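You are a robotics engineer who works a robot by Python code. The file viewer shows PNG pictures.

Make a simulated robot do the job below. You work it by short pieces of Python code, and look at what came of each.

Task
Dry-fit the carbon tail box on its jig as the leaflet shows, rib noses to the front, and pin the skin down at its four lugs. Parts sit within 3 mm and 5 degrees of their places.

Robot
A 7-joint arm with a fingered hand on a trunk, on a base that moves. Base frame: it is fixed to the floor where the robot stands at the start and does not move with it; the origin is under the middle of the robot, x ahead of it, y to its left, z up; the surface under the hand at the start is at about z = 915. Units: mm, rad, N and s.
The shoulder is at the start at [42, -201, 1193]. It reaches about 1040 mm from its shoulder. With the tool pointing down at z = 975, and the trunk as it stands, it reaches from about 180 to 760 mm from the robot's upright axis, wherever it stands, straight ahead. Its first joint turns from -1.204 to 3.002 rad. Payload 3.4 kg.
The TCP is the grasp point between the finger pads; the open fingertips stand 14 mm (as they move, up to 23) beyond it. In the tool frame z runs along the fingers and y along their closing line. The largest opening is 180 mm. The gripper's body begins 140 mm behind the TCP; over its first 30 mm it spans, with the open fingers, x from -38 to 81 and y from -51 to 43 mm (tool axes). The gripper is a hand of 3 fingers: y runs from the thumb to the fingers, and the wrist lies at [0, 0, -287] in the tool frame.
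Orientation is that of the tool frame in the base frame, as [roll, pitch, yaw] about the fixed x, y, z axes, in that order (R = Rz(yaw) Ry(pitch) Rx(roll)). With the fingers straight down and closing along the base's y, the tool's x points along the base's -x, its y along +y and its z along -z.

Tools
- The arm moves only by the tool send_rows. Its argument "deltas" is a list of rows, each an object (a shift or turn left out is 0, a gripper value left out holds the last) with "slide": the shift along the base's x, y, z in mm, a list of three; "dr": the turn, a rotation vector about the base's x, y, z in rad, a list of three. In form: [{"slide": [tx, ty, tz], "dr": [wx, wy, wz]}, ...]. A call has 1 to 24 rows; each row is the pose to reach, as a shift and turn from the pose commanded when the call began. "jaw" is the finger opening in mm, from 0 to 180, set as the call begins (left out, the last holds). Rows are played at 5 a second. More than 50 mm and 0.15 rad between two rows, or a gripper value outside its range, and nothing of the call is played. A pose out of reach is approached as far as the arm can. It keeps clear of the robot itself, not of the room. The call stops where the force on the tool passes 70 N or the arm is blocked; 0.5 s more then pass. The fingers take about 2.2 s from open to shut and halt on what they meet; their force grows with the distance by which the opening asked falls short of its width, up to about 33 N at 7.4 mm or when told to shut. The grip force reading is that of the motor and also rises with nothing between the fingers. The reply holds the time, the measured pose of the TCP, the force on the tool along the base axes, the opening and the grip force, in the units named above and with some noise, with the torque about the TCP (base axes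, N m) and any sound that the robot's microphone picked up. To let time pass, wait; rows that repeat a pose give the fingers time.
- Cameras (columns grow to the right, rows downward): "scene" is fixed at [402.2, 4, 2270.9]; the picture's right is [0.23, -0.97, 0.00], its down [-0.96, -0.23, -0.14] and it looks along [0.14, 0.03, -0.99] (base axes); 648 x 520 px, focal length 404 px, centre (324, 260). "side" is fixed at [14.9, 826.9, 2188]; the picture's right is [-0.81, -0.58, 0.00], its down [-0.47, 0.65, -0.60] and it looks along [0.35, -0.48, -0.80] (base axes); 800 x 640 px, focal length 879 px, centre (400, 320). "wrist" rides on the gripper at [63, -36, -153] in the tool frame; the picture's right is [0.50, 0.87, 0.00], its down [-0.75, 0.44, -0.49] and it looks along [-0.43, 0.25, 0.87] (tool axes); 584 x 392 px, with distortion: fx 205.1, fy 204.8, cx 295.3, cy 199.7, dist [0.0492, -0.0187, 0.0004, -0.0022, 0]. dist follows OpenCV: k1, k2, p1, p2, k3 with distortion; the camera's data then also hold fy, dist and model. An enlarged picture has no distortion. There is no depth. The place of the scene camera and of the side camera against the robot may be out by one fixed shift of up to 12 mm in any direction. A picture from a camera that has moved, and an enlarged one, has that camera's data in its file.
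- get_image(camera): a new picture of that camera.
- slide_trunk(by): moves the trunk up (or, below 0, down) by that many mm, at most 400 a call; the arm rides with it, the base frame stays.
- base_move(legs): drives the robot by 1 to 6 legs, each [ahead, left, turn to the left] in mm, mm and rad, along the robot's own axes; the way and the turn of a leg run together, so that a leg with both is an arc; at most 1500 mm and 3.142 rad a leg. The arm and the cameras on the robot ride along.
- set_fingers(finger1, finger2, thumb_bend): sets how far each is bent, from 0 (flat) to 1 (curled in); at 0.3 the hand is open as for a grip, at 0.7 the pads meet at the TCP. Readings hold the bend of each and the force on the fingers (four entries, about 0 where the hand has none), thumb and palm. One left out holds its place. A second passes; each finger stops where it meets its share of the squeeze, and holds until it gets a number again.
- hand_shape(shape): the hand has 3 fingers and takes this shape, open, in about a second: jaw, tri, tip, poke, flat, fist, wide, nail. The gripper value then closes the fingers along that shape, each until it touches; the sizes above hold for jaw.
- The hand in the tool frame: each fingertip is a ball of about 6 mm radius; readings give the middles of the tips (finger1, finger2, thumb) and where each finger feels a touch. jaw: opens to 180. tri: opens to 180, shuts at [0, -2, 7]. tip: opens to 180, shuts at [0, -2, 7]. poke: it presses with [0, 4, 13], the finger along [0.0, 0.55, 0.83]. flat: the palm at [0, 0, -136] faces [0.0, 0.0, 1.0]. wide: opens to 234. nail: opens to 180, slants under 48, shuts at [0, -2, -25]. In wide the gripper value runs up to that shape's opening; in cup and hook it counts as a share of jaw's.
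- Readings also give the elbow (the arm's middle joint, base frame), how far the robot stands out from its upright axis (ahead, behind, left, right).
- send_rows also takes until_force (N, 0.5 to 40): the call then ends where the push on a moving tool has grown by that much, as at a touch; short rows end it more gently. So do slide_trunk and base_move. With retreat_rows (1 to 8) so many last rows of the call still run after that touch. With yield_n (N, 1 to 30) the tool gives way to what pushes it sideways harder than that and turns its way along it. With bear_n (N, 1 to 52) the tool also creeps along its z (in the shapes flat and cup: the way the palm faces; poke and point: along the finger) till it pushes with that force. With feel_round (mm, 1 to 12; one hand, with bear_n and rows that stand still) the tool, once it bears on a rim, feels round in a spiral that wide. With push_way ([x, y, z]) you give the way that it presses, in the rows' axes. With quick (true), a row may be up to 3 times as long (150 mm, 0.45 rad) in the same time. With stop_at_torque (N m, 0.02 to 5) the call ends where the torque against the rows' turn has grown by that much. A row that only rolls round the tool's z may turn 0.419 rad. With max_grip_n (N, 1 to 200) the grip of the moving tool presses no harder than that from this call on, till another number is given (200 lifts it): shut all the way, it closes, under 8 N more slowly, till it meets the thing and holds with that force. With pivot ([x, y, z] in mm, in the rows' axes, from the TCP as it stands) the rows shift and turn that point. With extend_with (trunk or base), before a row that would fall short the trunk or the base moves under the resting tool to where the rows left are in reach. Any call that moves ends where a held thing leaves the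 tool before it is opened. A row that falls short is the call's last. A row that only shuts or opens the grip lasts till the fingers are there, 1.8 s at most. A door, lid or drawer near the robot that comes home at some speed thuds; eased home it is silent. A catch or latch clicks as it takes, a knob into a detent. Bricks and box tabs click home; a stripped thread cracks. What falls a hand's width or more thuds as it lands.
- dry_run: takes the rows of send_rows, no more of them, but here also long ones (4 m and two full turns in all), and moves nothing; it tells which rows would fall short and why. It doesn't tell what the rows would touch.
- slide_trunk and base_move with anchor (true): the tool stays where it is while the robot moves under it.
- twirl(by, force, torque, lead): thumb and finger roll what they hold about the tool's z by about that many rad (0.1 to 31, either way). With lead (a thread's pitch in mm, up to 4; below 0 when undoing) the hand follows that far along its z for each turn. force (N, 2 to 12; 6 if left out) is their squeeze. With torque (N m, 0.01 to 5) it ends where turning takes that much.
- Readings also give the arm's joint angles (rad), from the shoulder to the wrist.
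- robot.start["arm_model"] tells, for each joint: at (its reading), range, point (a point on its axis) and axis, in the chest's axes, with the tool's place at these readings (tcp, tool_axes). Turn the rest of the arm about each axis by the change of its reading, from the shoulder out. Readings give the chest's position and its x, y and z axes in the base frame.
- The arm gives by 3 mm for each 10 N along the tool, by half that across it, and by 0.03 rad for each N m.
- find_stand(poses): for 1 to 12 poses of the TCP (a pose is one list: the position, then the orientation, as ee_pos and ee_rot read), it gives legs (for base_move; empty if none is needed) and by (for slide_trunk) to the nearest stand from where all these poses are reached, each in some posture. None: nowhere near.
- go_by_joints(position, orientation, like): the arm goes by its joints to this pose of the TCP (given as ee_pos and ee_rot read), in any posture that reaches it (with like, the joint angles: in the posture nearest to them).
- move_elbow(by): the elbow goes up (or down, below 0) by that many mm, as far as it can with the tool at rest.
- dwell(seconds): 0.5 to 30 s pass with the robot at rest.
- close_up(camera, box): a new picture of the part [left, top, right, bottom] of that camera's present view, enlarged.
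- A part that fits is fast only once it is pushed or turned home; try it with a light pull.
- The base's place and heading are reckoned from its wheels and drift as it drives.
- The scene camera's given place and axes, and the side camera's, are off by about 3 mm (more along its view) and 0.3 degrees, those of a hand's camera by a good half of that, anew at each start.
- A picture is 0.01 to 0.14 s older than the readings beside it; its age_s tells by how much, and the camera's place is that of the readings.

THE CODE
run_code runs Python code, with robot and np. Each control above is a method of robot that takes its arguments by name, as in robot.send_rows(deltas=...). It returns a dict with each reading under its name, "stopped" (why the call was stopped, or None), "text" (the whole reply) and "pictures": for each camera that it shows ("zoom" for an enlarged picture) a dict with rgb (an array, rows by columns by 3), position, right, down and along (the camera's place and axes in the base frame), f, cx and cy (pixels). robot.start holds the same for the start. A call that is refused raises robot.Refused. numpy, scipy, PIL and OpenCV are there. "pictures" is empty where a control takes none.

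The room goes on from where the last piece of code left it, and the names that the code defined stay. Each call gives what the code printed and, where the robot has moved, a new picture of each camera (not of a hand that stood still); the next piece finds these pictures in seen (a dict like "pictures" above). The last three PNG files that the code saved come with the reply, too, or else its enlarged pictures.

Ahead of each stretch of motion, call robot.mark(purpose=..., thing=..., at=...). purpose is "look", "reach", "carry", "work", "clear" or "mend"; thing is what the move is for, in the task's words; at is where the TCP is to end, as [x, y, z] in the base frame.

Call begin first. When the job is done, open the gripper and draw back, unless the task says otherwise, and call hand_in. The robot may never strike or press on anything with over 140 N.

Request:
begin()

```text
The code runs in /workdir/runs/start0.
time: 0.0
ee_pos: [440.1, 51.0, 1222.6]
ee_rot: [3.14, -0.003, -3.14]
contact_force: [-0.7, -0.1, -0.3]
moment: [0.0, -0.03, -0.01]
opening: 180.2
gripper_force: 0.1
shape: jaw
bend: [0.3, 0.3, 0.3]
finger forces: [0.0, 0.1, 0.0, 0.1, 0.0, 0.0]
fingertips: [[83.1, 47.3, 6.8], [-83.2, 47.7, 6.4], [0.3, -95.8, 7.1]]
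joint angles: [2.077, 0.248, -1.312, 1.405, -1.185, 1.977, 2.864]
elbow: [382.2, -264.7, 1362.1]
trunk travel left (down, up): [-300.0, 242.0]
robot x, y, heading: [0.1, -0.4, 0.002]
stands out: [553.0, 256.0, 238.0, 346.0]
chest position: [25.4, -2.4, 1193.8]
chest axes: [[0.9972, 0.0002, -0.0754], [0.0, 1.0, 0.0023], [0.0754, -0.0023, 0.9971]]
at 0 s; pictures: scene, wrist, side
```

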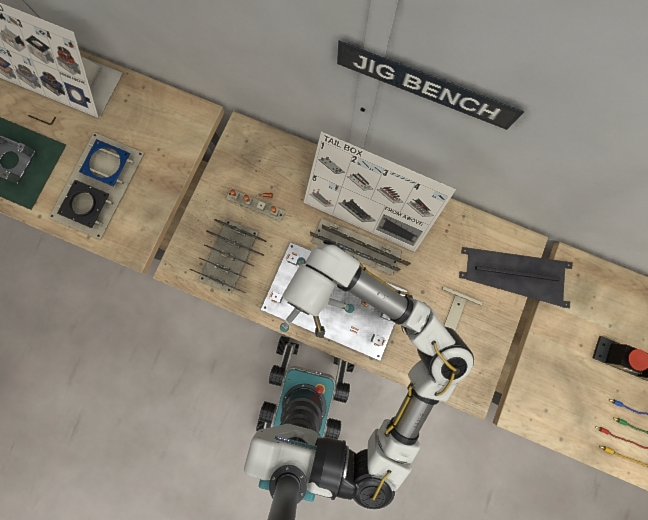

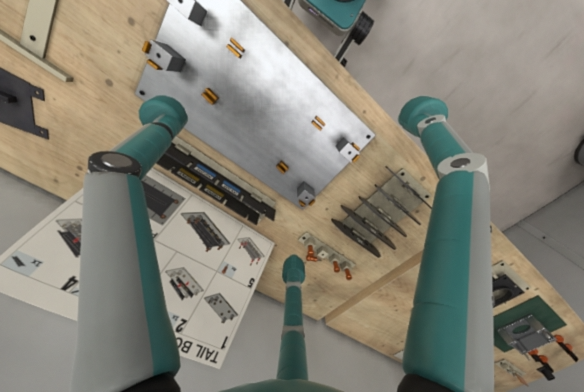

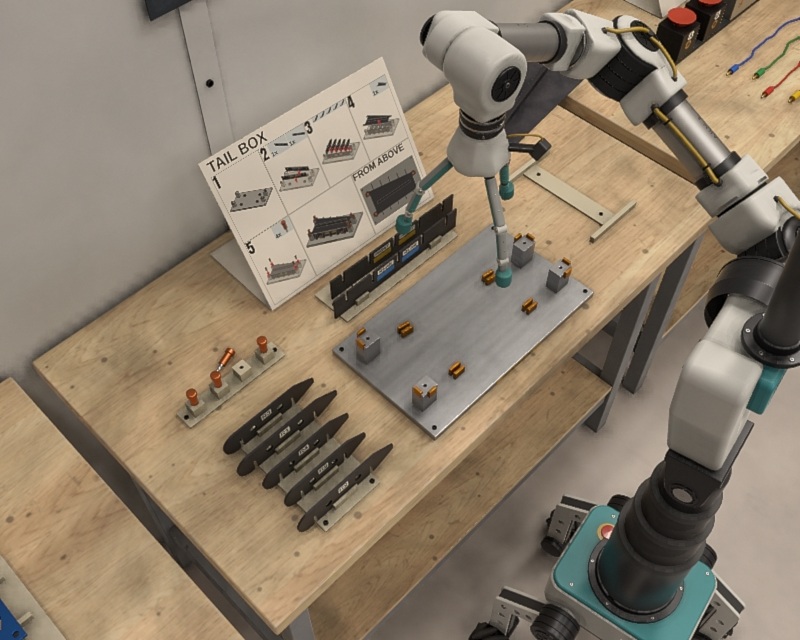

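```python
print(robot.start.keys())
for k,v in robot.start.items():
    if k not in('pictures','text'): print(k,v)
for c,p in robot.start['pictures'].items():
    print(c,{k:(v if k!='rgb' else v.shape) for k,v in p.items()})
r1=robot.close_up(camera='side',box=[195,50,445,310])
r2=robot.close_up(camera='scene',box=[295,125,465,255])
print(r1['text'])
print({k:(v if k!='rgb' else v.shape) for k,v in r1['pictures']['zoom'].items()})
```

```text
dict_keys(['stopped', 'text', 'time', 'ee_pos', 'ee_rot', 'contact_force', 'moment', 'opening', 'gripper_force', 'shape', 'bend', 'finger forces', 'fingertips', 'joint angles', 'elbow', 'trunk travel left (down, up)', 'robot x, y, heading', 'stands out', 'chest position', 'chest axes', 'pictures', 'arm_model'])
stopped None
time 0.0
ee_pos [440.1, 51.0, 1222.6]
ee_rot [3.14, -0.003, -3.14]
contact_force [-0.7, -0.1, -0.3]
moment [0.0, -0.03, -0.01]
opening 180.2
gripper_force 0.1
shape jaw
bend [0.3, 0.3, 0.3]
finger forces [0.0, 0.1, 0.0, 0.1, 0.0, 0.0]
fingertips [[83.1, 47.3, 6.8], [-83.2, 47.7, 6.4], [0.3, -95.8, 7.1]]
joint angles [2.077, 0.248, -1.312, 1.405, -1.185, 1.977, 2.864]
elbow [382.2, -264.7, 1362.1]
trunk travel left (down, up) [-300.0, 242.0]
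robot x, y, heading [0.1, -0.4, 0.002]
stands out [553.0, 256.0, 238.0, 346.0]
chest position [25.4, -2.4, 1193.8]
chest axes [[0.9972, 0.0002, -0.0754], [0.0, 1.0, 0.0023], [0.0754, -0.0023, 0.9971]]
arm_model {'at': [2.07747, 0.24766, -1.31179, 1.40516, -1.18543, 1.97728, 2.86409], 'range': [[-1.15192, 2.96706], [-0.40143, 2.56563], [-2.56563, 2.56563], [0.03491, 2.51327], [-2.86234, 2.86234], [-2.00713, 2.00713], [-3.00197, 3.00197]], 'point': [[15.8, -123.3, 0.7], [15.8, -198.2, 0.8], [113.5, -226.4, 55.5], [344.0, -262.1, 194.0], [395.4, -174.2, 253.9], [385.0, 57.7, 348.1], [389.3, 57.5, 293.2]], 'axis': [[-0.0002, -1.0, 0.0023], [0.4882, -0.0021, -0.8727], [0.846, -0.2442, 0.4739], [-0.5268, -0.2464, 0.8135], [0.2203, 0.8848, 0.4107], [-0.9587, 0.2739, -0.0759], [0.0779, -0.0036, -0.997]], 'slides': [False, False, False, False, False, False, False], 'tcp': [407.3, 56.6, 61.7], 'tool_axes': [[-0.997, 0.0, -0.0779], [0.0003, 1.0, -0.0036], [0.0779, -0.0036, -0.997]]}
scene {'position': array([ 402.2,    4. , 2270.9]), 'right': array([ 0.2307, -0.973 ,  0.    ]), 'down': array([-0.9631, -0.2284, -0.1426]), 'along': array([ 0.1387,  0.0329, -0.9898]), 'f': 404.1, 'cx': 324.0, 'cy': 260.0, 'age_s': 0.016, 'rgb': (520, 648, 3)}
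wrist {'position': array([ 379.2,   14.2, 1375.7]), 'right': array([-0.501 ,  0.8654,  0.0016]), 'down': array([0.7541, 0.4356, 0.4914]), 'along': array([ 0.4246,  0.2474, -0.8709]), 'f': 205.1, 'cx': 295.3, 'cy': 199.7, 'fy': 204.8, 'dist': array([ 0.0492, -0.0187,  0.0004, -0.0022,  0.    ]), 'model': 'radial', 'age_s': 0.031, 'rgb': (392, 584, 3)}
side {'position': array([  14.9,  826.9, 2188. ]), 'right': array([-0.8111, -0.585 ,  0.    ]), 'down': array([-0.4694,  0.6508, -0.5968]), 'along': array([ 0.3491, -0.484 , -0.8024]), 'f': 879.2, 'cx': 400.0, 'cy': 320.0, 'age_s': 0.043, 'rgb': (640, 800, 3)}
2.46 times; it has an f, cx and cy of its own
{'position': array([  14.9,  826.9, 2188. ]), 'right': array([-0.8111, -0.585 ,  0.    ]), 'down': array([-0.4694,  0.6508, -0.5968]), 'along': array([ 0.3491, -0.484 , -0.8024]), 'f': 2164.2, 'cx': 596.9, 'cy': 664.6, 'age_s': 0.043, 'rgb': (640, 800, 3)}
at 0 s; pictures: 002_zoom.png, 003_zoom.png
```

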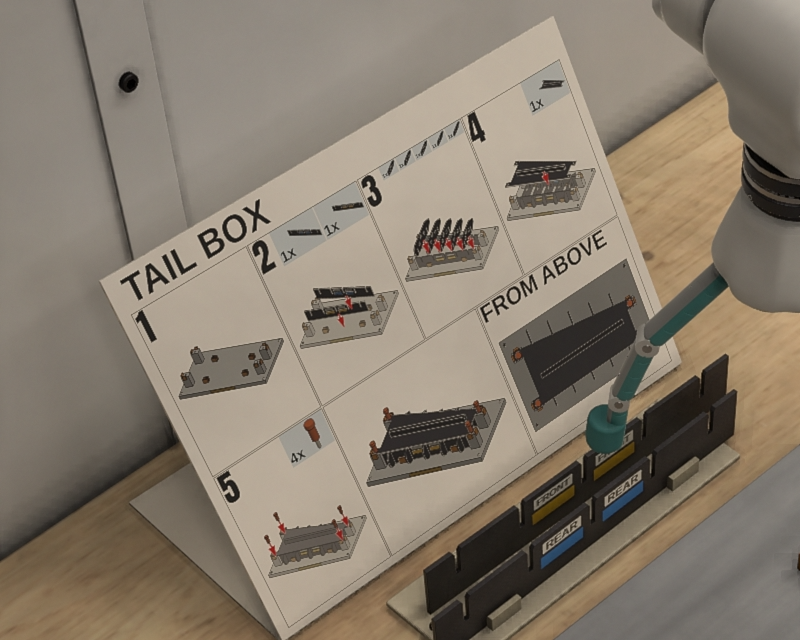

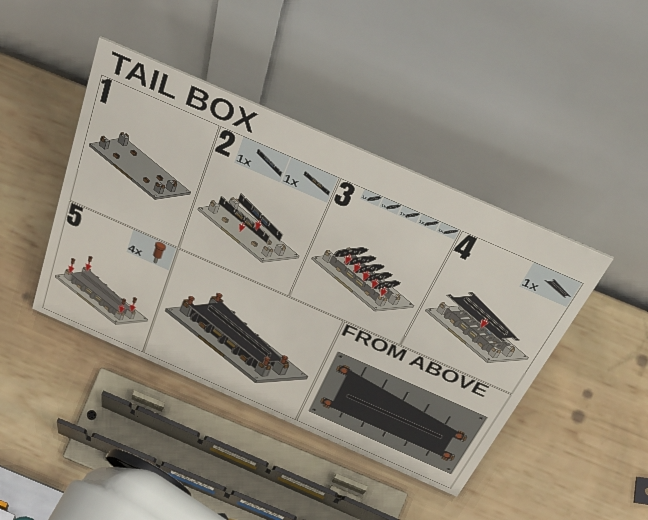

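```python
from PIL import Image
import cv2
Z={}
def zoom(cam,box,name=None):
    r=robot.close_up(camera=cam,box=box)
    p=r['pictures']['zoom']
    if name:
        Z[name]=p
        Image.fromarray(p['rgb']).save(name+'.png')
    return p
zoom('side',[250,115,340,205],'s2')
zoom('side',[295,100,385,190],'s3')
zoom('side',[295,175,385,265],'s6')
```

```text
at 0 s; pictures: s2.png, s3.png, s6.png
```

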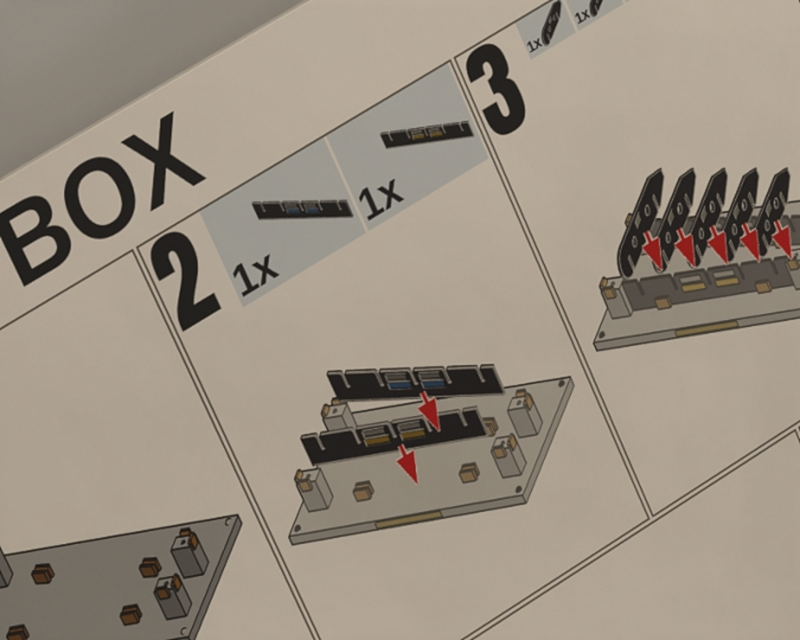

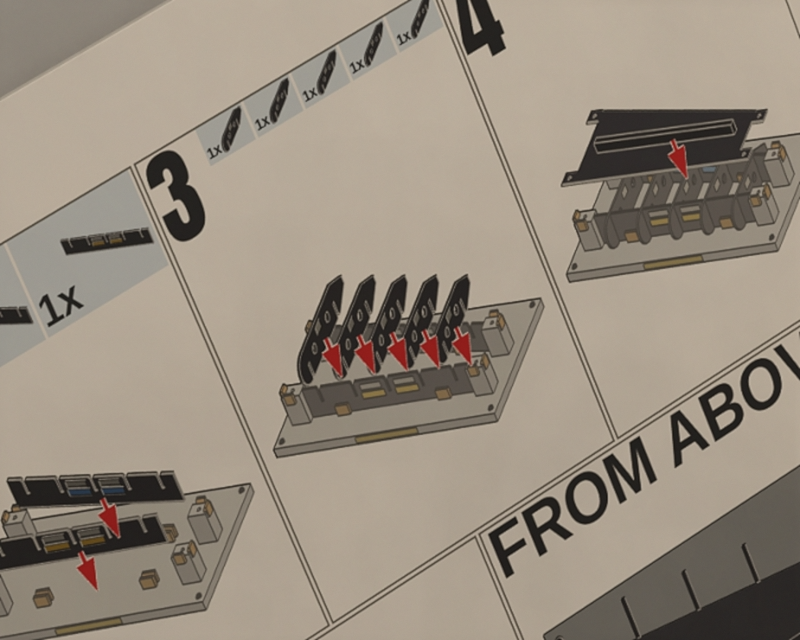

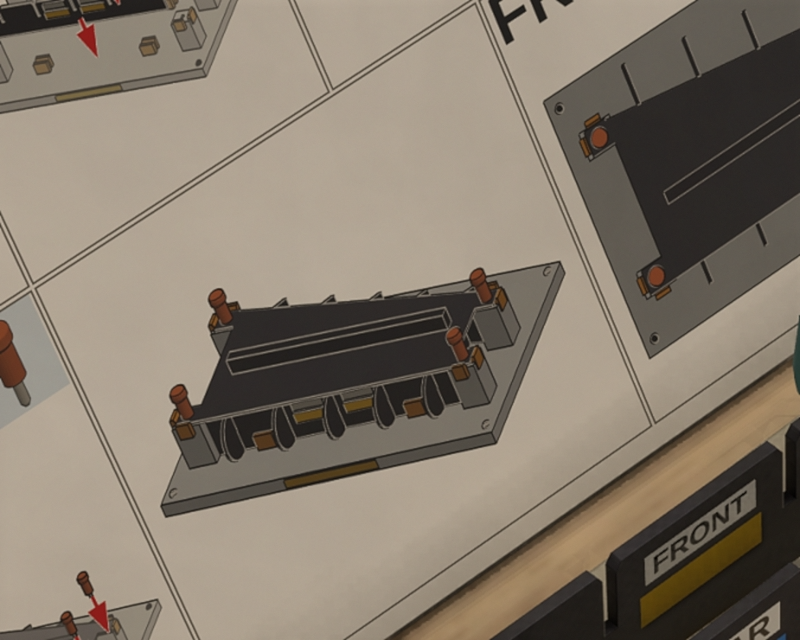

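```python
zoom('side',[345,135,435,235],'s7')
zoom('scene',[370,200,432,256],'s8')
zoom('scene',[335,150,397,200],'s9')
```

```text
at 0 s; pictures: s7.png, s8.png, s9.png
```

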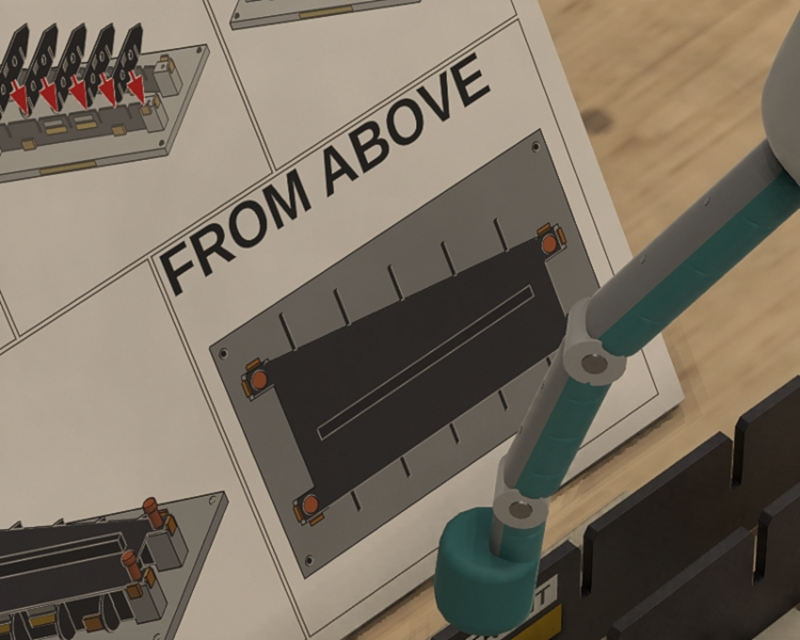

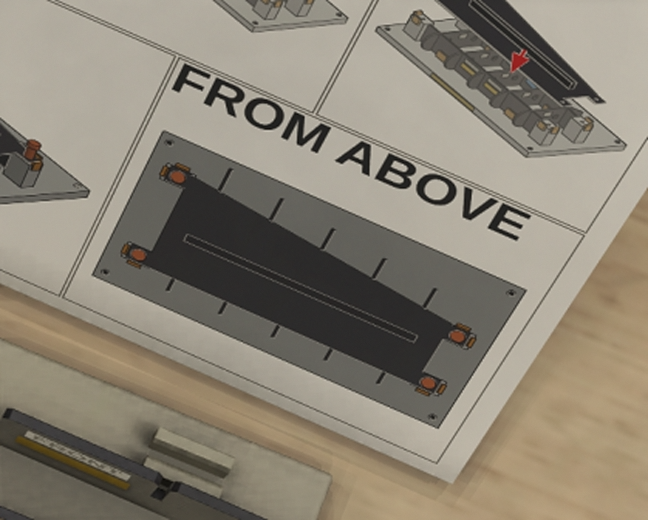

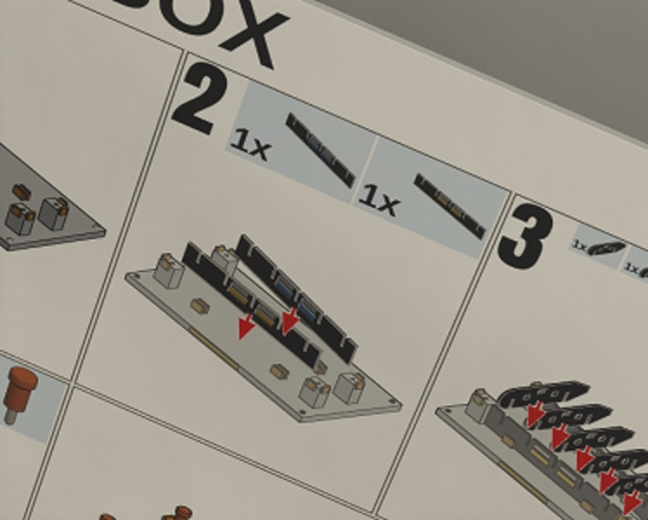

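```python
zoom('side',[210,365,410,540],'ribs')
zoom('side',[320,215,610,447],'jig')
zoom('side',[165,320,300,435],'pins')
```

```text
at 0 s; pictures: ribs.png, jig.png, pins.png
```

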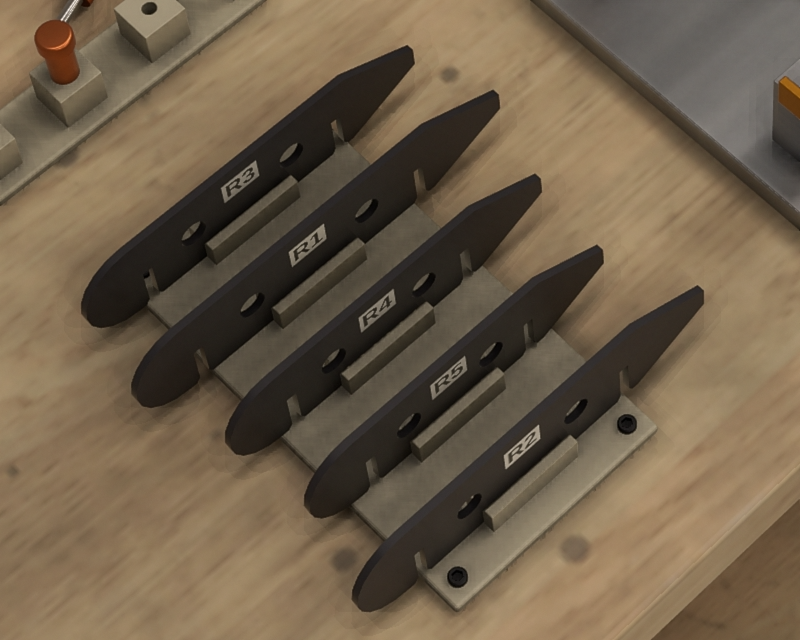

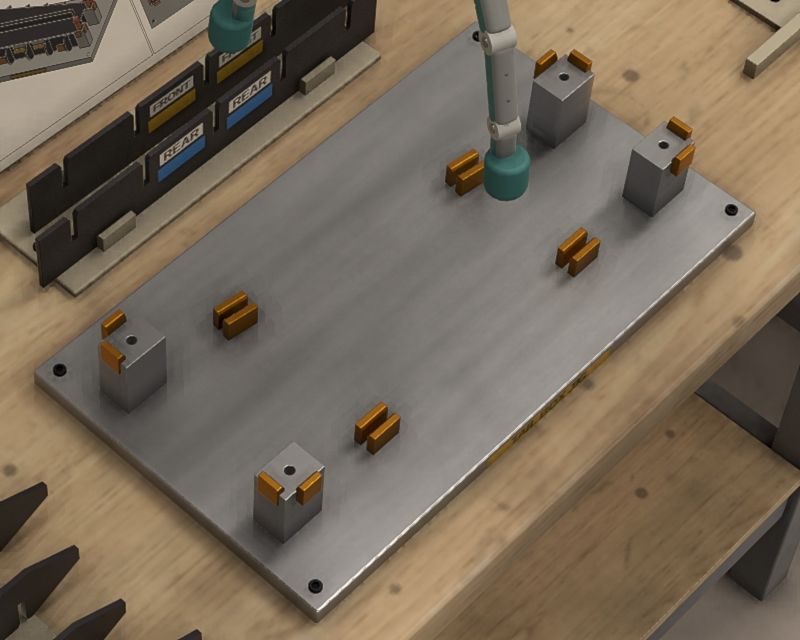

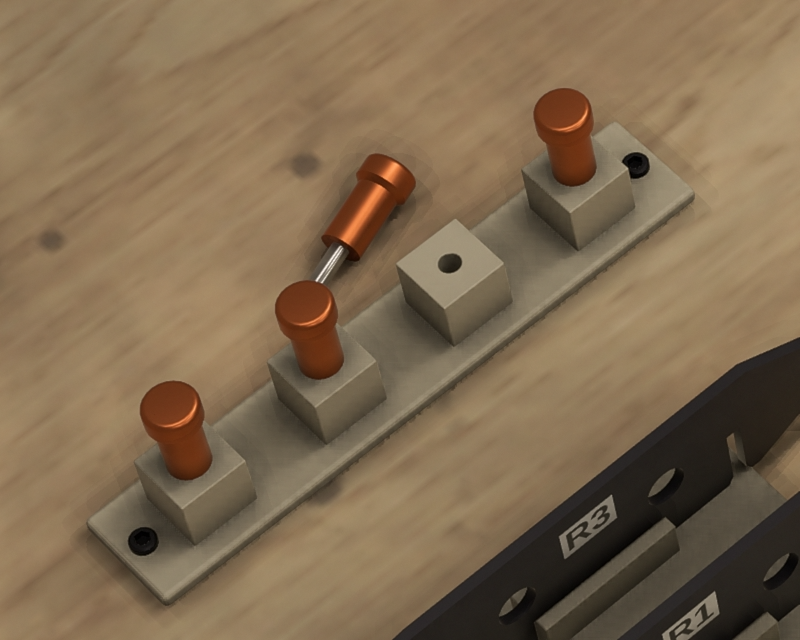

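```python
zoom('side',[305,185,475,325],'spars')
zoom('scene',[180,180,300,300],'ribs_sc')
zoom('scene',[430,225,590,345],'skin_sc')
```

```text
at 0 s; pictures: spars.png, ribs_sc.png, skin_sc.png
```

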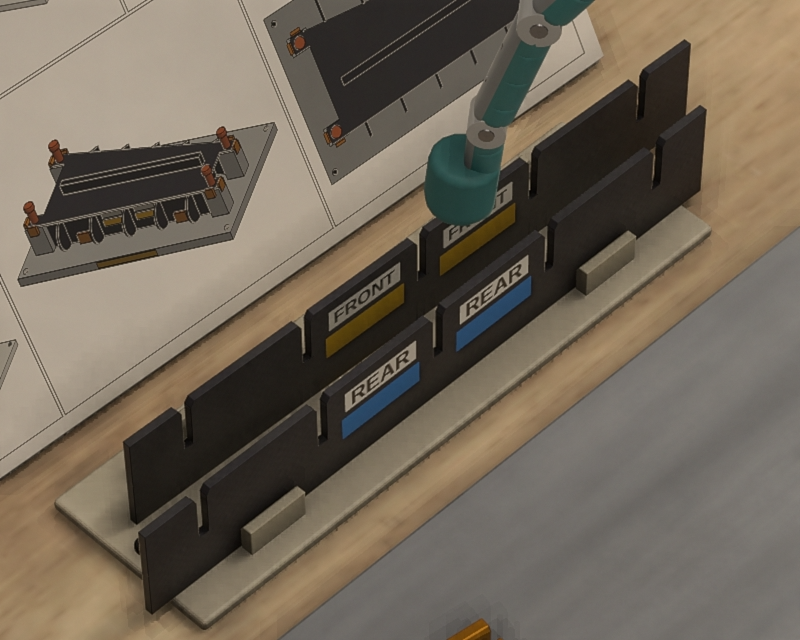

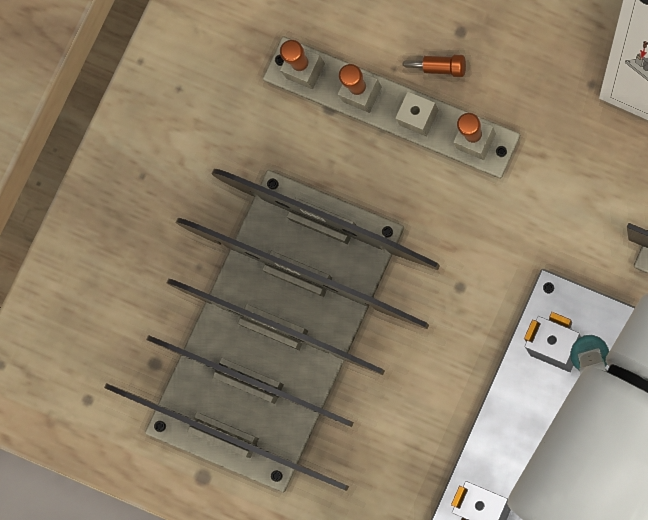

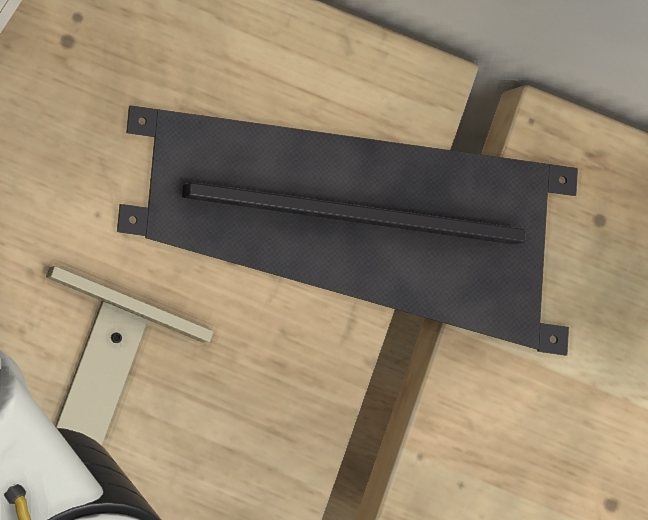

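```python
def ray(p,u,v):
    if 'dist' in p and p.get('dist') is not None and np.any(p['dist']):
        K=np.array([[p['f'],0,p['cx']],[0,p.get('fy',p['f']),p['cy']],[0,0,1]])
        x,y=cv2.undistortPoints(np.array([[[u,v]]],float),K,np.array(p['dist']))[0,0]
    else:
        x=(u-p['cx'])/p['f']; y=(v-p['cy'])/p.get('fy',p['f'])
    d=np.array(p['along'])+x*np.array(p['right'])+y*np.array(p['down'])
    return np.array(p['position'],float),d/np.linalg.norm(d)
def onz(p,u,v,z):
    o,d=ray(p,u,v); return o+d*(z-o[2])/d[2]
def proj(p,X):
    X=np.atleast_2d(np.array(X,float))-p['position']
    x=X@p['right']/(X@p['along']); y=X@p['down']/(X@p['along'])
    if 'dist' in p and p.get('dist') is not None and np.any(p['dist']):
        k1,k2,p1,p2,k3=p['dist']; r2=x*x+y*y; k=1+k1*r2+k2*r2*r2+k3*r2**3
        x,y=x*k+2*p1*x*y+p2*(r2+2*x*x), y*k+p1*(r2+2*y*y)+2*p2*x*y
    return np.c_[p['cx']+p['f']*x,p['cy']+p.get('fy',p['f'])*y]
def tri(*obs):
    A=np.zeros((3,3));b=np.zeros(3);R=[]
    for p,u,v in obs:
        o,d=ray(p,u,v);M=np.eye(3)-np.outer(d,d);A+=M;b+=M@o;R.append((o,M))
    X=np.linalg.solve(A,b)
    return X,[round(float(np.linalg.norm(M@(X-o))),2) for o,M in R]
np.set_printoptions(precision=2,suppress=True,linewidth=150)
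S=Z['ribs_sc']
print('pinrack screw L',tri((S,279,60),(Z['pins'],143,540)))
print('pinrack screw R',tri((S,501,151),(Z['pins'],636,164)))
print('pinrack hole',tri((S,415,110),(Z['pins'],450,263)))
print('ribrack',tri((S,160,426),(Z['ribs'],457,576)),tri((S,276,476),(Z['ribs'],627,423)))
print('jig screw',tri((S,548,288),(Z['jig'],59,370)))
print('post',tri((S,552,340),(Z['jig'],132,340)),tri((S,479,505),(Z['jig'],289,470)))
for uv in [(142,121),(132,219),(562,180),(553,339)]: print(onz(Z['skin_sc'],*uv,917))
zoom('scene',[255,235,405,365],'jig_sc')
zoom('side',[480,30,660,250],'skin_side')
zoom('wrist',[100,0,400,230],'w0')
```

```text
pinrack screw L (array([746.86, 426.35, 900.87]), [0.96, 0.96])
pinrack screw R (array([715.67, 233.21, 900.7 ]), [1.68, 1.68])
pinrack hole (array([727.64, 304.57, 920.29]), [1.41, 1.41])
ribrack (array([437.6 , 437.83, 903.64]), [0.43, 0.43]) (array([421.07, 338.87, 905.  ]), [0.79, 0.79])
jig screw (array([614.82, 168.42, 911.  ]), [2.23, 2.23])
post (array([568.85, 149.73, 960.73]), [1.99, 1.99]) (array([435.03, 172.18, 962.86]), [1.55, 1.55])
[ 733.62 -409.78  917.  ]
[ 650.38 -416.75  917.  ]
[ 765.33 -759.82  917.  ]
[ 632.62 -771.97  917.  ]
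at 0 s; pictures: jig_sc.png, skin_side.png, w0.png
```

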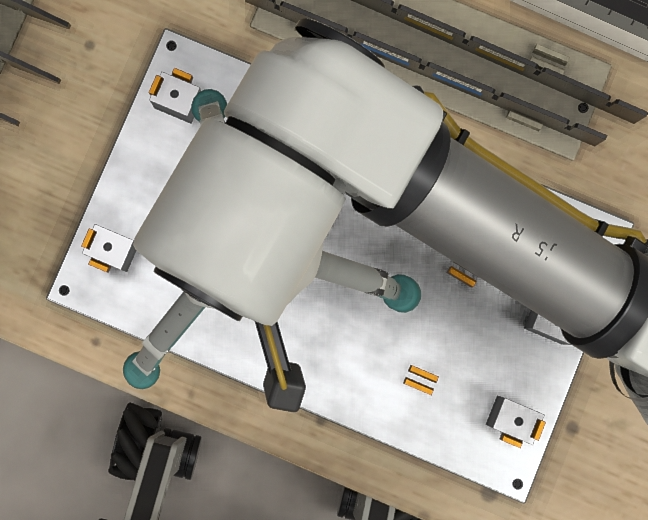

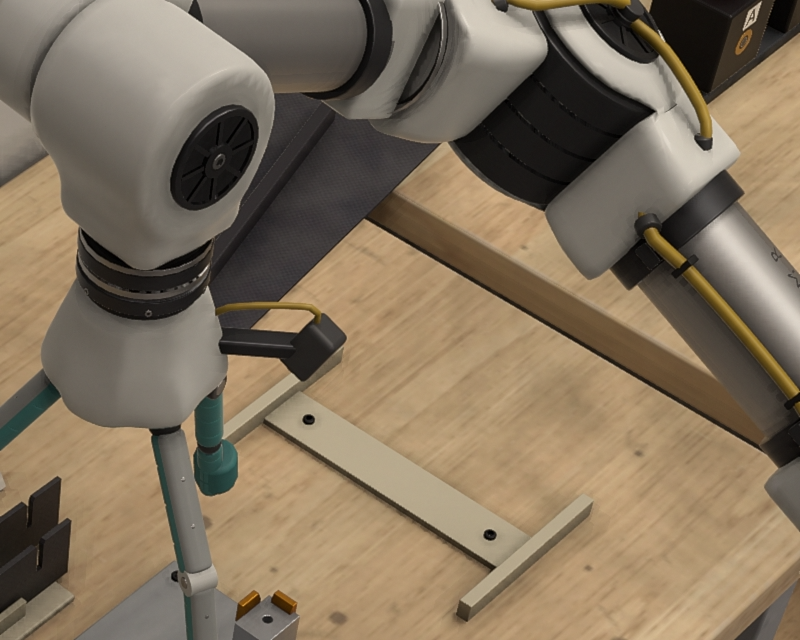

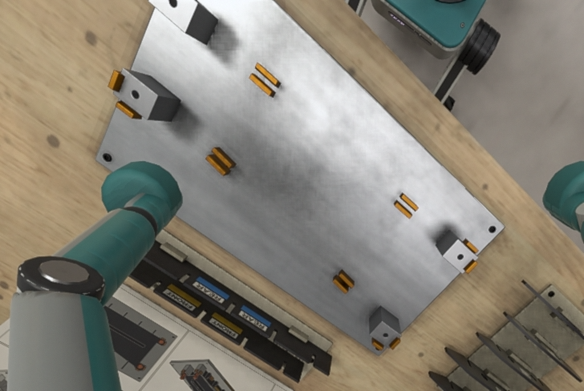

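```python
zoom('side',[470,245,545,320],'tipA')
zoom('wrist',[240,215,370,300],'tipW')
zoom('side',[380,195,440,255],'tipB')
```

```text
at 0 s; pictures: tipA.png, tipW.png, tipB.png
```

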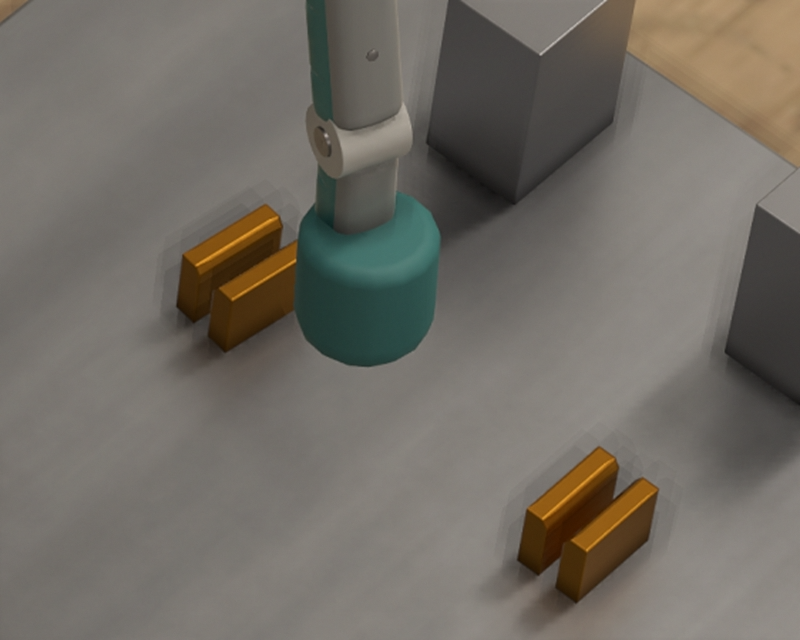

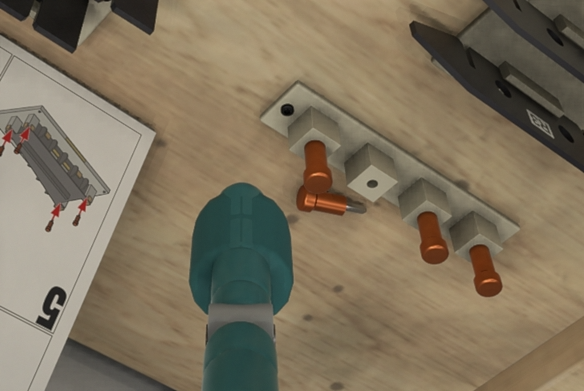

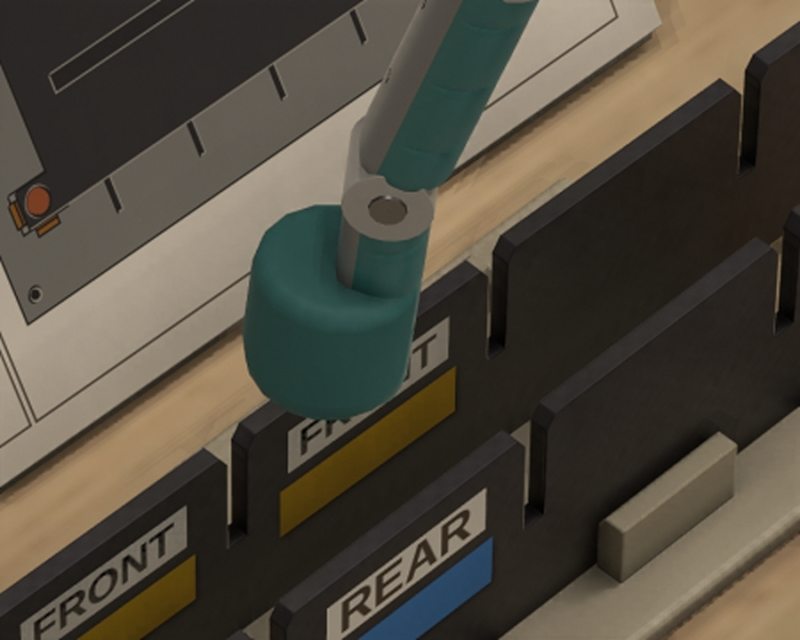

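```python
P0=robot.start['pictures']
def zoom_at(cam,X,half,name=None,base=None):
    p=(base or CUR)[cam]
    u,v=proj(p,X)[0]
    H,W=p['rgb'].shape[:2]
    hw=half; hh=half*H/W
    box=[u-hw,v-hh,u+hw,v+hh]
    if box[0]<0: box[2]-=box[0]; box[0]=0
    if box[1]<0: box[3]-=box[1]; box[1]=0
    if box[2]>W: box[0]-=box[2]-W; box[2]=W
    if box[3]>H: box[1]-=box[3]-H; box[3]=H
    return zoom(cam,[int(round(b)) for b in box],name)
CUR=dict(P0)
J=Z['jig_sc'];JS=Z['jig']
F0={}
F0['jsRL']=tri((J,171,45),(JS,59,370))[0]
F0['jsFL']=tri((J,64,290),(JS,315,586))[0]
F0['jsFR']=tri((J,517,483),(JS,731,210))[0]
F0['jsRR']=onz(JS,477,36,912)
F0['pRL']=tri((J,174,93),(JS,132,340))[0]
F0['pFL']=tri((J,107,246),(JS,289,470))[0]
F0['pFR']=tri((J,518,421),(JS,663,145))[0]
F0['pRR']=onz(JS,563,76,962)
F0['prL']=np.array([746.86, 426.35, 900.87]);F0['prR']=np.array([715.67, 233.21, 900.7 ]);F0['prH']=np.array([727.64, 304.57, 920.29])
F0['rrFL']=np.array([437.6 , 437.83, 903.64]);F0['rrFR']=np.array([421.07, 338.87, 905.  ])
F0['stA']=onz(Z['skin_side'],308,419,903);F0['stB']=onz(Z['skin_side'],489,535,903)
for k,v in F0.items(): print(k,v)
def crop(p,X,r=30,s=3):
    u,v=proj(p,X)[0]
    M=np.array([[s,0,-s*u+r*s],[0,s,-s*v+r*s]])
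    return cv2.warpAffine(p['rgb'],M,(2*r*s,2*r*s),flags=cv2.INTER_CUBIC),(u-r,v-r,s)
FZ={}
rows=[]
for cam,half in(('scene',54),('side',66),('wrist',48)):
    row=[]
    for k,X in F0.items():
        u,v=proj(CUR[cam],X)[0]
        try:
            p=zoom_at(cam,X,half); FZ[cam,k]=p
            c,_=crop(p,X,40,2)
        except Exception as e:
            c=np.zeros((160,160,3),np.uint8)
        c=c.copy();cv2.putText(c,k,(2,12),0,0.45,(255,0,0),1);cv2.drawMarker(c,(80,80),(0,255,0),0,8,1)
        row.append(c)
    row.append(np.zeros((160,160,3),np.uint8))
    rows+= [np.hstack(row[:8]),np.hstack(row[8:])]
Image.fromarray(np.vstack(rows)).save('feat.png')
```

```text
jsRL [615.33 168.31 910.57]
jsFL [392.42 204.34 913.72]
jsFR [ 327.36 -195.71  916.14]
jsRR [ 553.75 -231.69  912.  ]
pRL [569.04 150.05 961.08]
pFL [435.06 172.23 962.92]
pFR [ 377.63 -178.91  964.79]
pRR [ 466.16 -193.22  962.  ]
prL [746.86 426.35 900.87]
prR [715.67 233.21 900.7 ]
prH [727.64 304.57 920.29]
rrFL [437.6  437.83 903.64]
rrFR [421.07 338.87 905.  ]
stA [ 561.88 -422.97  903.  ]
stB [ 403.18 -397.56  903.  ]
at 0 s; pictures: feat.png
```

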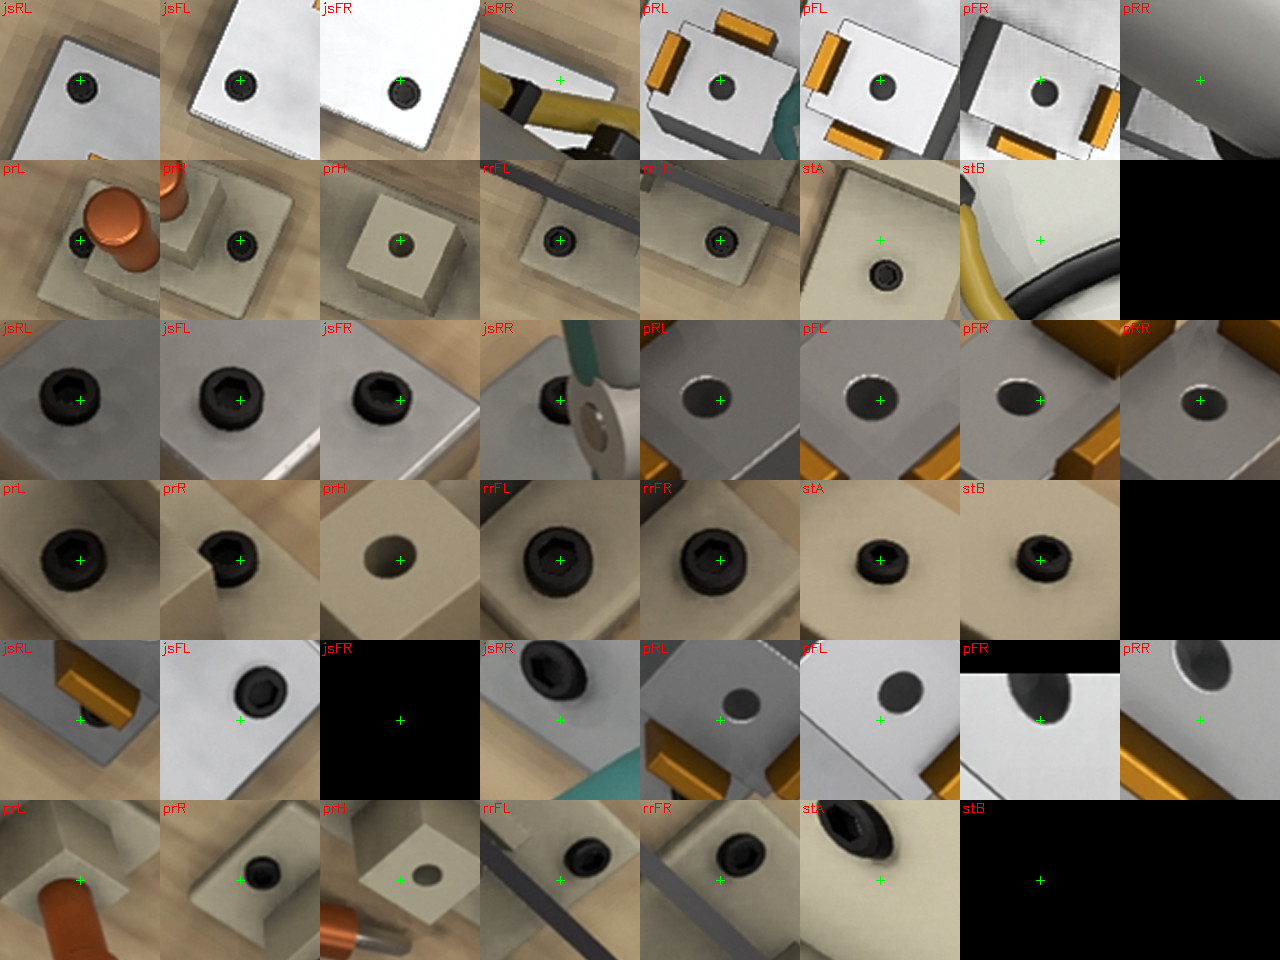

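```python
from scipy.spatial.transform import Rotation as Rot
from scipy.optimize import least_squares
from scipy import ndimage as ndi
def blob(p,u,v,r=30,frac=0.5,dark=True):
    g=cv2.GaussianBlur(p['rgb'].astype(np.float32).mean(2),(0,0),0.7)
    s=4
    M=np.array([[s,0,-s*u+r*s],[0,s,-s*v+r*s]])
    c=cv2.warpAffine(g,M,(2*r*s,2*r*s),flags=cv2.INTER_CUBIC,borderMode=cv2.BORDER_REPLICATE)
    if not dark: c=255-c
    cen=np.median(c[r*s-3*s:r*s+3*s,r*s-3*s:r*s+3*s])
    yy,xx=np.mgrid[:2*r*s,:2*r*s]; rr=np.hypot(yy-r*s,xx-r*s)/s
    bg=np.median(c[(rr>0.7*r)&(rr<r)])
    m=c<cen+frac*(bg-cen)
    m=ndi.binary_fill_holes(m)
    lab,n=ndi.label(m); l=lab[r*s,r*s]
    m=(lab==l).astype(np.uint8)
    cs,_=cv2.findContours(m,cv2.RETR_EXTERNAL,cv2.CHAIN_APPROX_NONE)
    (x,y),(a,b),ang=cv2.fitEllipse(max(cs,key=len))
    return u-r+x/s,v-r+y/s,a/s,b/s
man={('scene','jsRL'):(82,88),('scene','jsFL'):(80,86),('scene','jsFR'):(84,93),('scene','pRL'):(82,87),('scene','pFL'):(82,87),('scene','pFR'):(85,93),
('scene','prR'):(82,86),('scene','prH'):(81,85),('scene','rrFL'):(80,82),('scene','rrFR'):(81,82),('scene','stA'):(86,115),
('side','jsRL'):(70,76),('side','jsFL'):(71,78),('side','jsFR'):(62,78),('side','pRL'):(67,78),('side','pFL'):(72,78),('side','pFR'):(61,78),('side','pRR'):(84,84),
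('side','prL'):(73,80),('side','prH'):(70,77),('side','rrFL'):(78,81),('side','rrFR'):(74,82),('side','stA'):(82,82),('side','stB'):(84,79),
('wrist','jsFL'):(100,52),('wrist','jsRR'):(74,30),('wrist','pRL'):(102,65),('wrist','pFL'):(100,52),('wrist','pRR'):(82,22),('wrist','prR'):(102,73),('wrist','prH'):(107,75),('wrist','rrFL'):(107,58),('wrist','rrFR'):(101,55),('wrist','stA'):(55,28)}
OBS=[]  # (camkind, picture, name, u, v, sigma_px, toolpose)
def toolpose(r): return np.array(r['ee_pos'],float),Rot.from_euler('xyz',r['ee_rot']).as_matrix()
for (cam,k),(a,b) in man.items():
    p=FZ[cam,k];u,v=proj(p,F0[k])[0];u+=(a-80)/2;v+=(b-80)/2
    r={'scene':14,'side':26,'wrist':22}[cam]
    if k in('stA','jsRR','pRR') and cam=='wrist': r=34
    if k in('prH','pRL','prR') and cam=='wrist': r=15
    if k in('prH',) and cam=='scene': r=10
    x,y,A,B=blob(p,u,v,r,frac=0.5 if k!='prH' else 0.65)
    print(cam,k,np.array([x-u,y-v,A,B]))
    OBS.append([cam,p,k,x,y,0.7,0])
```

```text
scene jsRL [-0.05 -0.18 14.95 15.37]
scene jsFL [ 0.25 -0.43 15.29 15.69]
scene jsFR [-0.05 -0.13 15.65 16.53]
scene pRL [-0.11  0.12 12.38 12.99]
scene pFL [ 0.14 -0.01 12.85 13.34]
scene pFR [-0.18 -0.18 13.08 13.49]
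scene prR [-0.28 -0.2  14.96 15.46]
scene prH [-0.04  0.09 12.48 13.2 ]
scene rrFL [-0.02 -0.5  15.34 16.65]
scene rrFR [ 0.32 -0.4  15.69 16.42]
scene stA [-0.3  -0.04 15.42 16.76]
side jsRL [-0.27  0.45 29.14 30.91]
side jsFL [-0.26  0.58 32.55 33.12]
side jsFR [-0.38  0.32 26.83 29.93]
side pRL [-0.1   0.21 18.72 24.13]
side pFL [-0.15  0.45 20.92 25.58]
side pFR [-0.33  0.23 16.42 23.16]
side pRR [ 0.11  0.11 15.66 22.28]
side prL [ 0.66 -0.22 30.73 33.96]
side prH [-0.02 -0.19 21.52 27.05]
side rrFL [-0.44  0.36 35.2  36.24]
side rrFR [-0.86  0.01 33.91 34.81]
side stA [-0.16  0.12 22.66 26.77]
side stB [-0.57  0.11 23.73 28.44]
wrist jsFL [ 0.01 -0.04 25.08 27.3 ]
wrist jsRR [-0.02  0.1  26.99 37.15]
wrist pRL [-0.36 -0.64 14.98 18.5 ]
wrist pFL [ 0.12  0.1  19.43 22.94]
wrist pRR [ 0.65 -1.87 23.14 34.22]
wrist prR [ 0.27 -0.04 16.68 18.44]
wrist prH [-0.02 -0.11 11.21 15.57]
wrist rrFL [-0.41 -0.2  19.01 23.92]
wrist rrFR [-0.64  0.03 21.1  25.28]
wrist stA [ 0.37 -1.   25.36 45.73]
at 0 s; pictures: none, as the robot has not moved
```

```python
def corr(p,cam,C):
    q=dict(p)
    A=np.c_[p['right'],p['down'],p['along']]
    U,_,Vt=np.linalg.svd(A);A=U@Vt
    d=C[cam]
    if cam=='wrist':
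        q['position']=p['position']+A@d[:3]
    else:
        q['position']=p['position']+A@d[:3]+C['shift']
    A=A@Rot.from_rotvec(d[3:]).as_matrix()
    q['right'],q['down'],q['along']=A.T
    return q
GROUPS=[['jsRL','jsFL','jsFR','jsRR'],['pRL','pFL','pFR','pRR'],['prL','prR','rrFL','rrFR','stA','stB']]
EXTRA=[]
def bundle(verbose=True):
    global C,F
    names=sorted({o[2] for o in OBS})
    views=sorted({o[6] for o in OBS if o[0]=='wrist'})
    def unpack(x):
        C={'scene':x[0:6]*[1,1,1,1e-3,1e-3,1e-3],'side':x[6:12]*[1,1,1,1e-3,1e-3,1e-3],'wrist':x[12:18]*[1,1,1,1e-3,1e-3,1e-3],'shift':x[18:21]}
        F={n:x[21+3*i:24+3*i] for i,n in enumerate(names)}
        b=21+3*len(names)
        V={v:x[b+6*i:b+6*i+6] for i,v in enumerate(views)}
        return C,F,V
    def res(x,det=False):
        C,F,V=unpack(x);r=[]
        for cam,p,k,u,v,s,vw in OBS:
            if cam=='wrist':
                C2=dict(C);C2['wrist']=C['wrist']+V[vw]*[1,1,1,1e-3,1e-3,1e-3]
                q=corr(p,cam,C2)
            else: q=corr(p,cam,C)
            e=proj(q,F[k])[0]-[u,v]
            if det and np.abs(e).max()>1.5*s: print(cam,k,vw,e)
            r+=list(e/s)
        r+=list(x[0:6]/[2,2,4,3.5,3.5,3.5])+list(x[6:12]/[2,2,4,3.5,3.5,3.5])+list(x[12:18]/[1.2,1.2,2,2,2,2])+list(x[18:21]/6)
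        for v in views: r+=list(V[v]/[.3,.3,.3,1,1,1])
        for g in GROUPS:
            g=[n for n in g if n in F]
            z=np.array([F[n][2] for n in g]); r+=list((z-z.mean())/0.15)
        for fn in EXTRA: r+=list(np.atleast_1d(fn(F,C)))
        return np.array(r)
    x0=np.r_[np.zeros(21),np.concatenate([F0[n] for n in names]),np.zeros(6*len(views))]
    s=least_squares(res,x0,loss='soft_l1',f_scale=2)
    C,F,V=unpack(s.x)
    cov=np.linalg.inv(s.jac.T@s.jac);sd=np.sqrt(np.diag(cov))
    for n in names:F0[n]=F[n].copy()
    if verbose:
        res(s.x,True)
        print('cost',s.cost,len(s.fun)-len(x0));print(s.x[:21])
        for i,n in enumerate(names): print(n,F[n],sd[21+3*i:24+3*i])
        for v in views: print('view',v,V[v])
    return V
bundle()
for a,b in[('jsFL','jsFR'),('jsRL','jsRR'),('jsFL','jsRL'),('jsFR','jsRR'),('pFL','pFR'),('pFL','pRL'),('pFR','pRR'),('pRL','pRR'),('rrFL','rrFR')]:
    d=F[a]-F[b];print(a,b,np.linalg.norm(d).round(2),np.degrees(np.arctan2(d[1],d[0])).round(2))
```

```text
cost 4.24538043448848 37
[-0.21 -0.22  0.15 -0.16 -0.16 -7.99  0.32  0.32  0.03  1.51  3.16  0.62 -0.13  0.06 -0.14 -1.5   0.21  1.79 -2.16  2.5  -1.8 ]
jsFL [387.63 204.62 915.32] [1.6  1.57 2.78]
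jsFR [ 323.97 -196.55  915.31] [1.65 1.85 2.78]
jsRL [609.03 169.58 915.3 ] [1.95 1.6  2.78]
jsRR [ 545.44 -231.53  915.31] [1.9  1.9  2.78]
pFL [430.12 172.45 964.41] [1.59 1.5  2.6 ]
pFR [ 374.3  -179.34  964.39] [1.62 1.74 2.6 ]
pRL [563.56 151.29 964.37] [1.79 1.52 2.6 ]
pRR [ 458.3  -192.54  964.4 ] [1.67 1.73 2.6 ]
prH [719.8  305.95 926.89] [2.25 1.93 2.82]
prL [738.93 426.55 906.24] [2.45 2.29 2.87]
prR [708.67 234.96 906.24] [2.28 1.78 2.87]
rrFL [431.84 437.8  906.25] [1.75 2.17 2.87]
rrFR [416.14 338.97 906.23] [1.67 1.88 2.87]
stA [ 553.61 -422.17  906.24] [2.06 2.7  2.88]
stB [ 395.49 -397.18  906.24] [1.81 2.61 2.87]
view 0 [-0.01  0.   -0.   -0.36  0.05  0.42]
jsFL jsFR 406.19 80.98
jsRL jsRR 406.13 80.99
jsFL jsRL 224.16 171.01
jsFR jsRR 224.22 171.02
pFL pFR 356.19 80.98
pFL pRL 135.12 170.99
pFR pRR 85.04 171.07
pRL pRR 359.58 72.98
rrFL rrFR 100.07 80.98
at 0 s; pictures: none, as the robot has not moved
```

```python
TH=np.radians(-9.01)
U=np.array([np.cos(TH),np.sin(TH),0]);W=np.array([-np.sin(TH),np.cos(TH),0]);ZZ=np.array([0,0,1.])
def setO():
    global O
    O=(F['jsFL']+F['jsFR']+F['jsRL']+F['jsRR'])/4;O[2]=0
setO()
def JB(u,w,z): return O+u*U+w*W+z*ZZ
def BJ(X): X=np.array(X)-O; return np.array([X@U,X@W,X[2]])
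for k in F: print(k,BJ(F[k]))
def camof(p):
    if np.linalg.norm(p['position']-P0['scene']['position'])<1: return 'scene'
    if np.linalg.norm(p['position']-P0['side']['position'])<1: return 'side'
    return 'wrist'
def cc(p): return corr(p,camof(p),C)
def rect(p,org,a,b,ar,br,s=4,grid=10,gain=1.0,gamma=1.0):
    # image x along a from ar[0] to ar[1], image y along b from br[0] to br[1]
    na=int(abs(ar[1]-ar[0])*s);nb=int(abs(br[1]-br[0])*s)
    A=ar[0]+np.sign(ar[1]-ar[0])*np.arange(na)/s;B=br[0]+np.sign(br[1]-br[0])*np.arange(nb)/s
    X=org+A[None,:,None]*a+B[:,None,None]*b
    uv=proj(cc(p),X.reshape(-1,3)).reshape(nb,na,2).astype(np.float32)
    im=cv2.remap(p['rgb'],uv[...,0],uv[...,1],cv2.INTER_CUBIC)
    im=np.clip(255*(im/255.)**gamma*gain,0,255).astype(np.uint8).copy()
    if grid:
        ov=im.copy()
        for t in np.arange(np.ceil(min(ar)/grid)*grid,max(ar),grid):
            x=int(round(abs(t-ar[0])*s));cv2.line(ov,(x,0),(x,nb),(0,255,255),1)
        for t in np.arange(np.ceil(min(br)/grid)*grid,max(br),grid):
            y=int(round(abs(t-br[0])*s));cv2.line(ov,(0,y),(na,y),(0,255,255),1)
        im=cv2.addWeighted(im,0.78,ov,0.22,0)
        st=grid*(2 if grid*s<38 else 1)
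        for t in np.arange(np.ceil(min(ar)/st)*st,max(ar),st):
            cv2.putText(im,'%g'%t,(int(abs(t-ar[0])*s)-10,10),0,0.36,(255,255,0),1)
        for t in np.arange(np.ceil(min(br)/st)*st,max(br),st):
            cv2.putText(im,'%g'%t,(0,int(abs(t-br[0])*s)+4),0,0.36,(255,255,0),1)
    return im
def save(im,n): Image.fromarray(im).save(n+'.png')
def triJ(*obs):
    X,e=tri(*[(cc(p),u,v) for p,u,v in obs]);return BJ(X),e
def onzJ(p,u,v,z): return BJ(onz(cc(p),u,v,z))
def onplane(p,u,v,org,n):
    o,d=ray(cc(p),u,v);return o+d*((org-o)@n)/(d@n)
spR=zoom('scene',[355,228,425,284],'spR');spL=zoom('scene',[298,205,368,261],'spL')
save(np.vstack([rect(Z['jig_sc'],JB(0,0,950),W,U,(200,-200),(240,110),3),rect(Z['spars'],JB(0,0,950),W,U,(200,-200),(240,110),3)]),'r1')
```

```text
jsFL [-112.07  203.05  915.32]
jsFR [-112.12 -203.14  915.31]
jsRL [112.09 203.11 915.3 ]
jsRR [ 112.1  -203.01  915.31]
pFL [-65.07 177.93 964.41]
pFR [ -65.11 -178.26  964.39]
pRL [ 70.05 177.93 964.37]
pRR [  19.93 -178.14  964.4 ]
prH [200.14 355.15 926.89]
prL [200.14 477.26 906.24]
prR [200.26 283.29 906.24]
rrFL [-104.92  440.27  906.25]
rrFR [-104.94  340.2   906.23]
stA [ 150.03 -390.01  906.24]
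stB [ -10.06 -390.1   906.24]
at 0 s; pictures: spR.png, spL.png, r1.png
```

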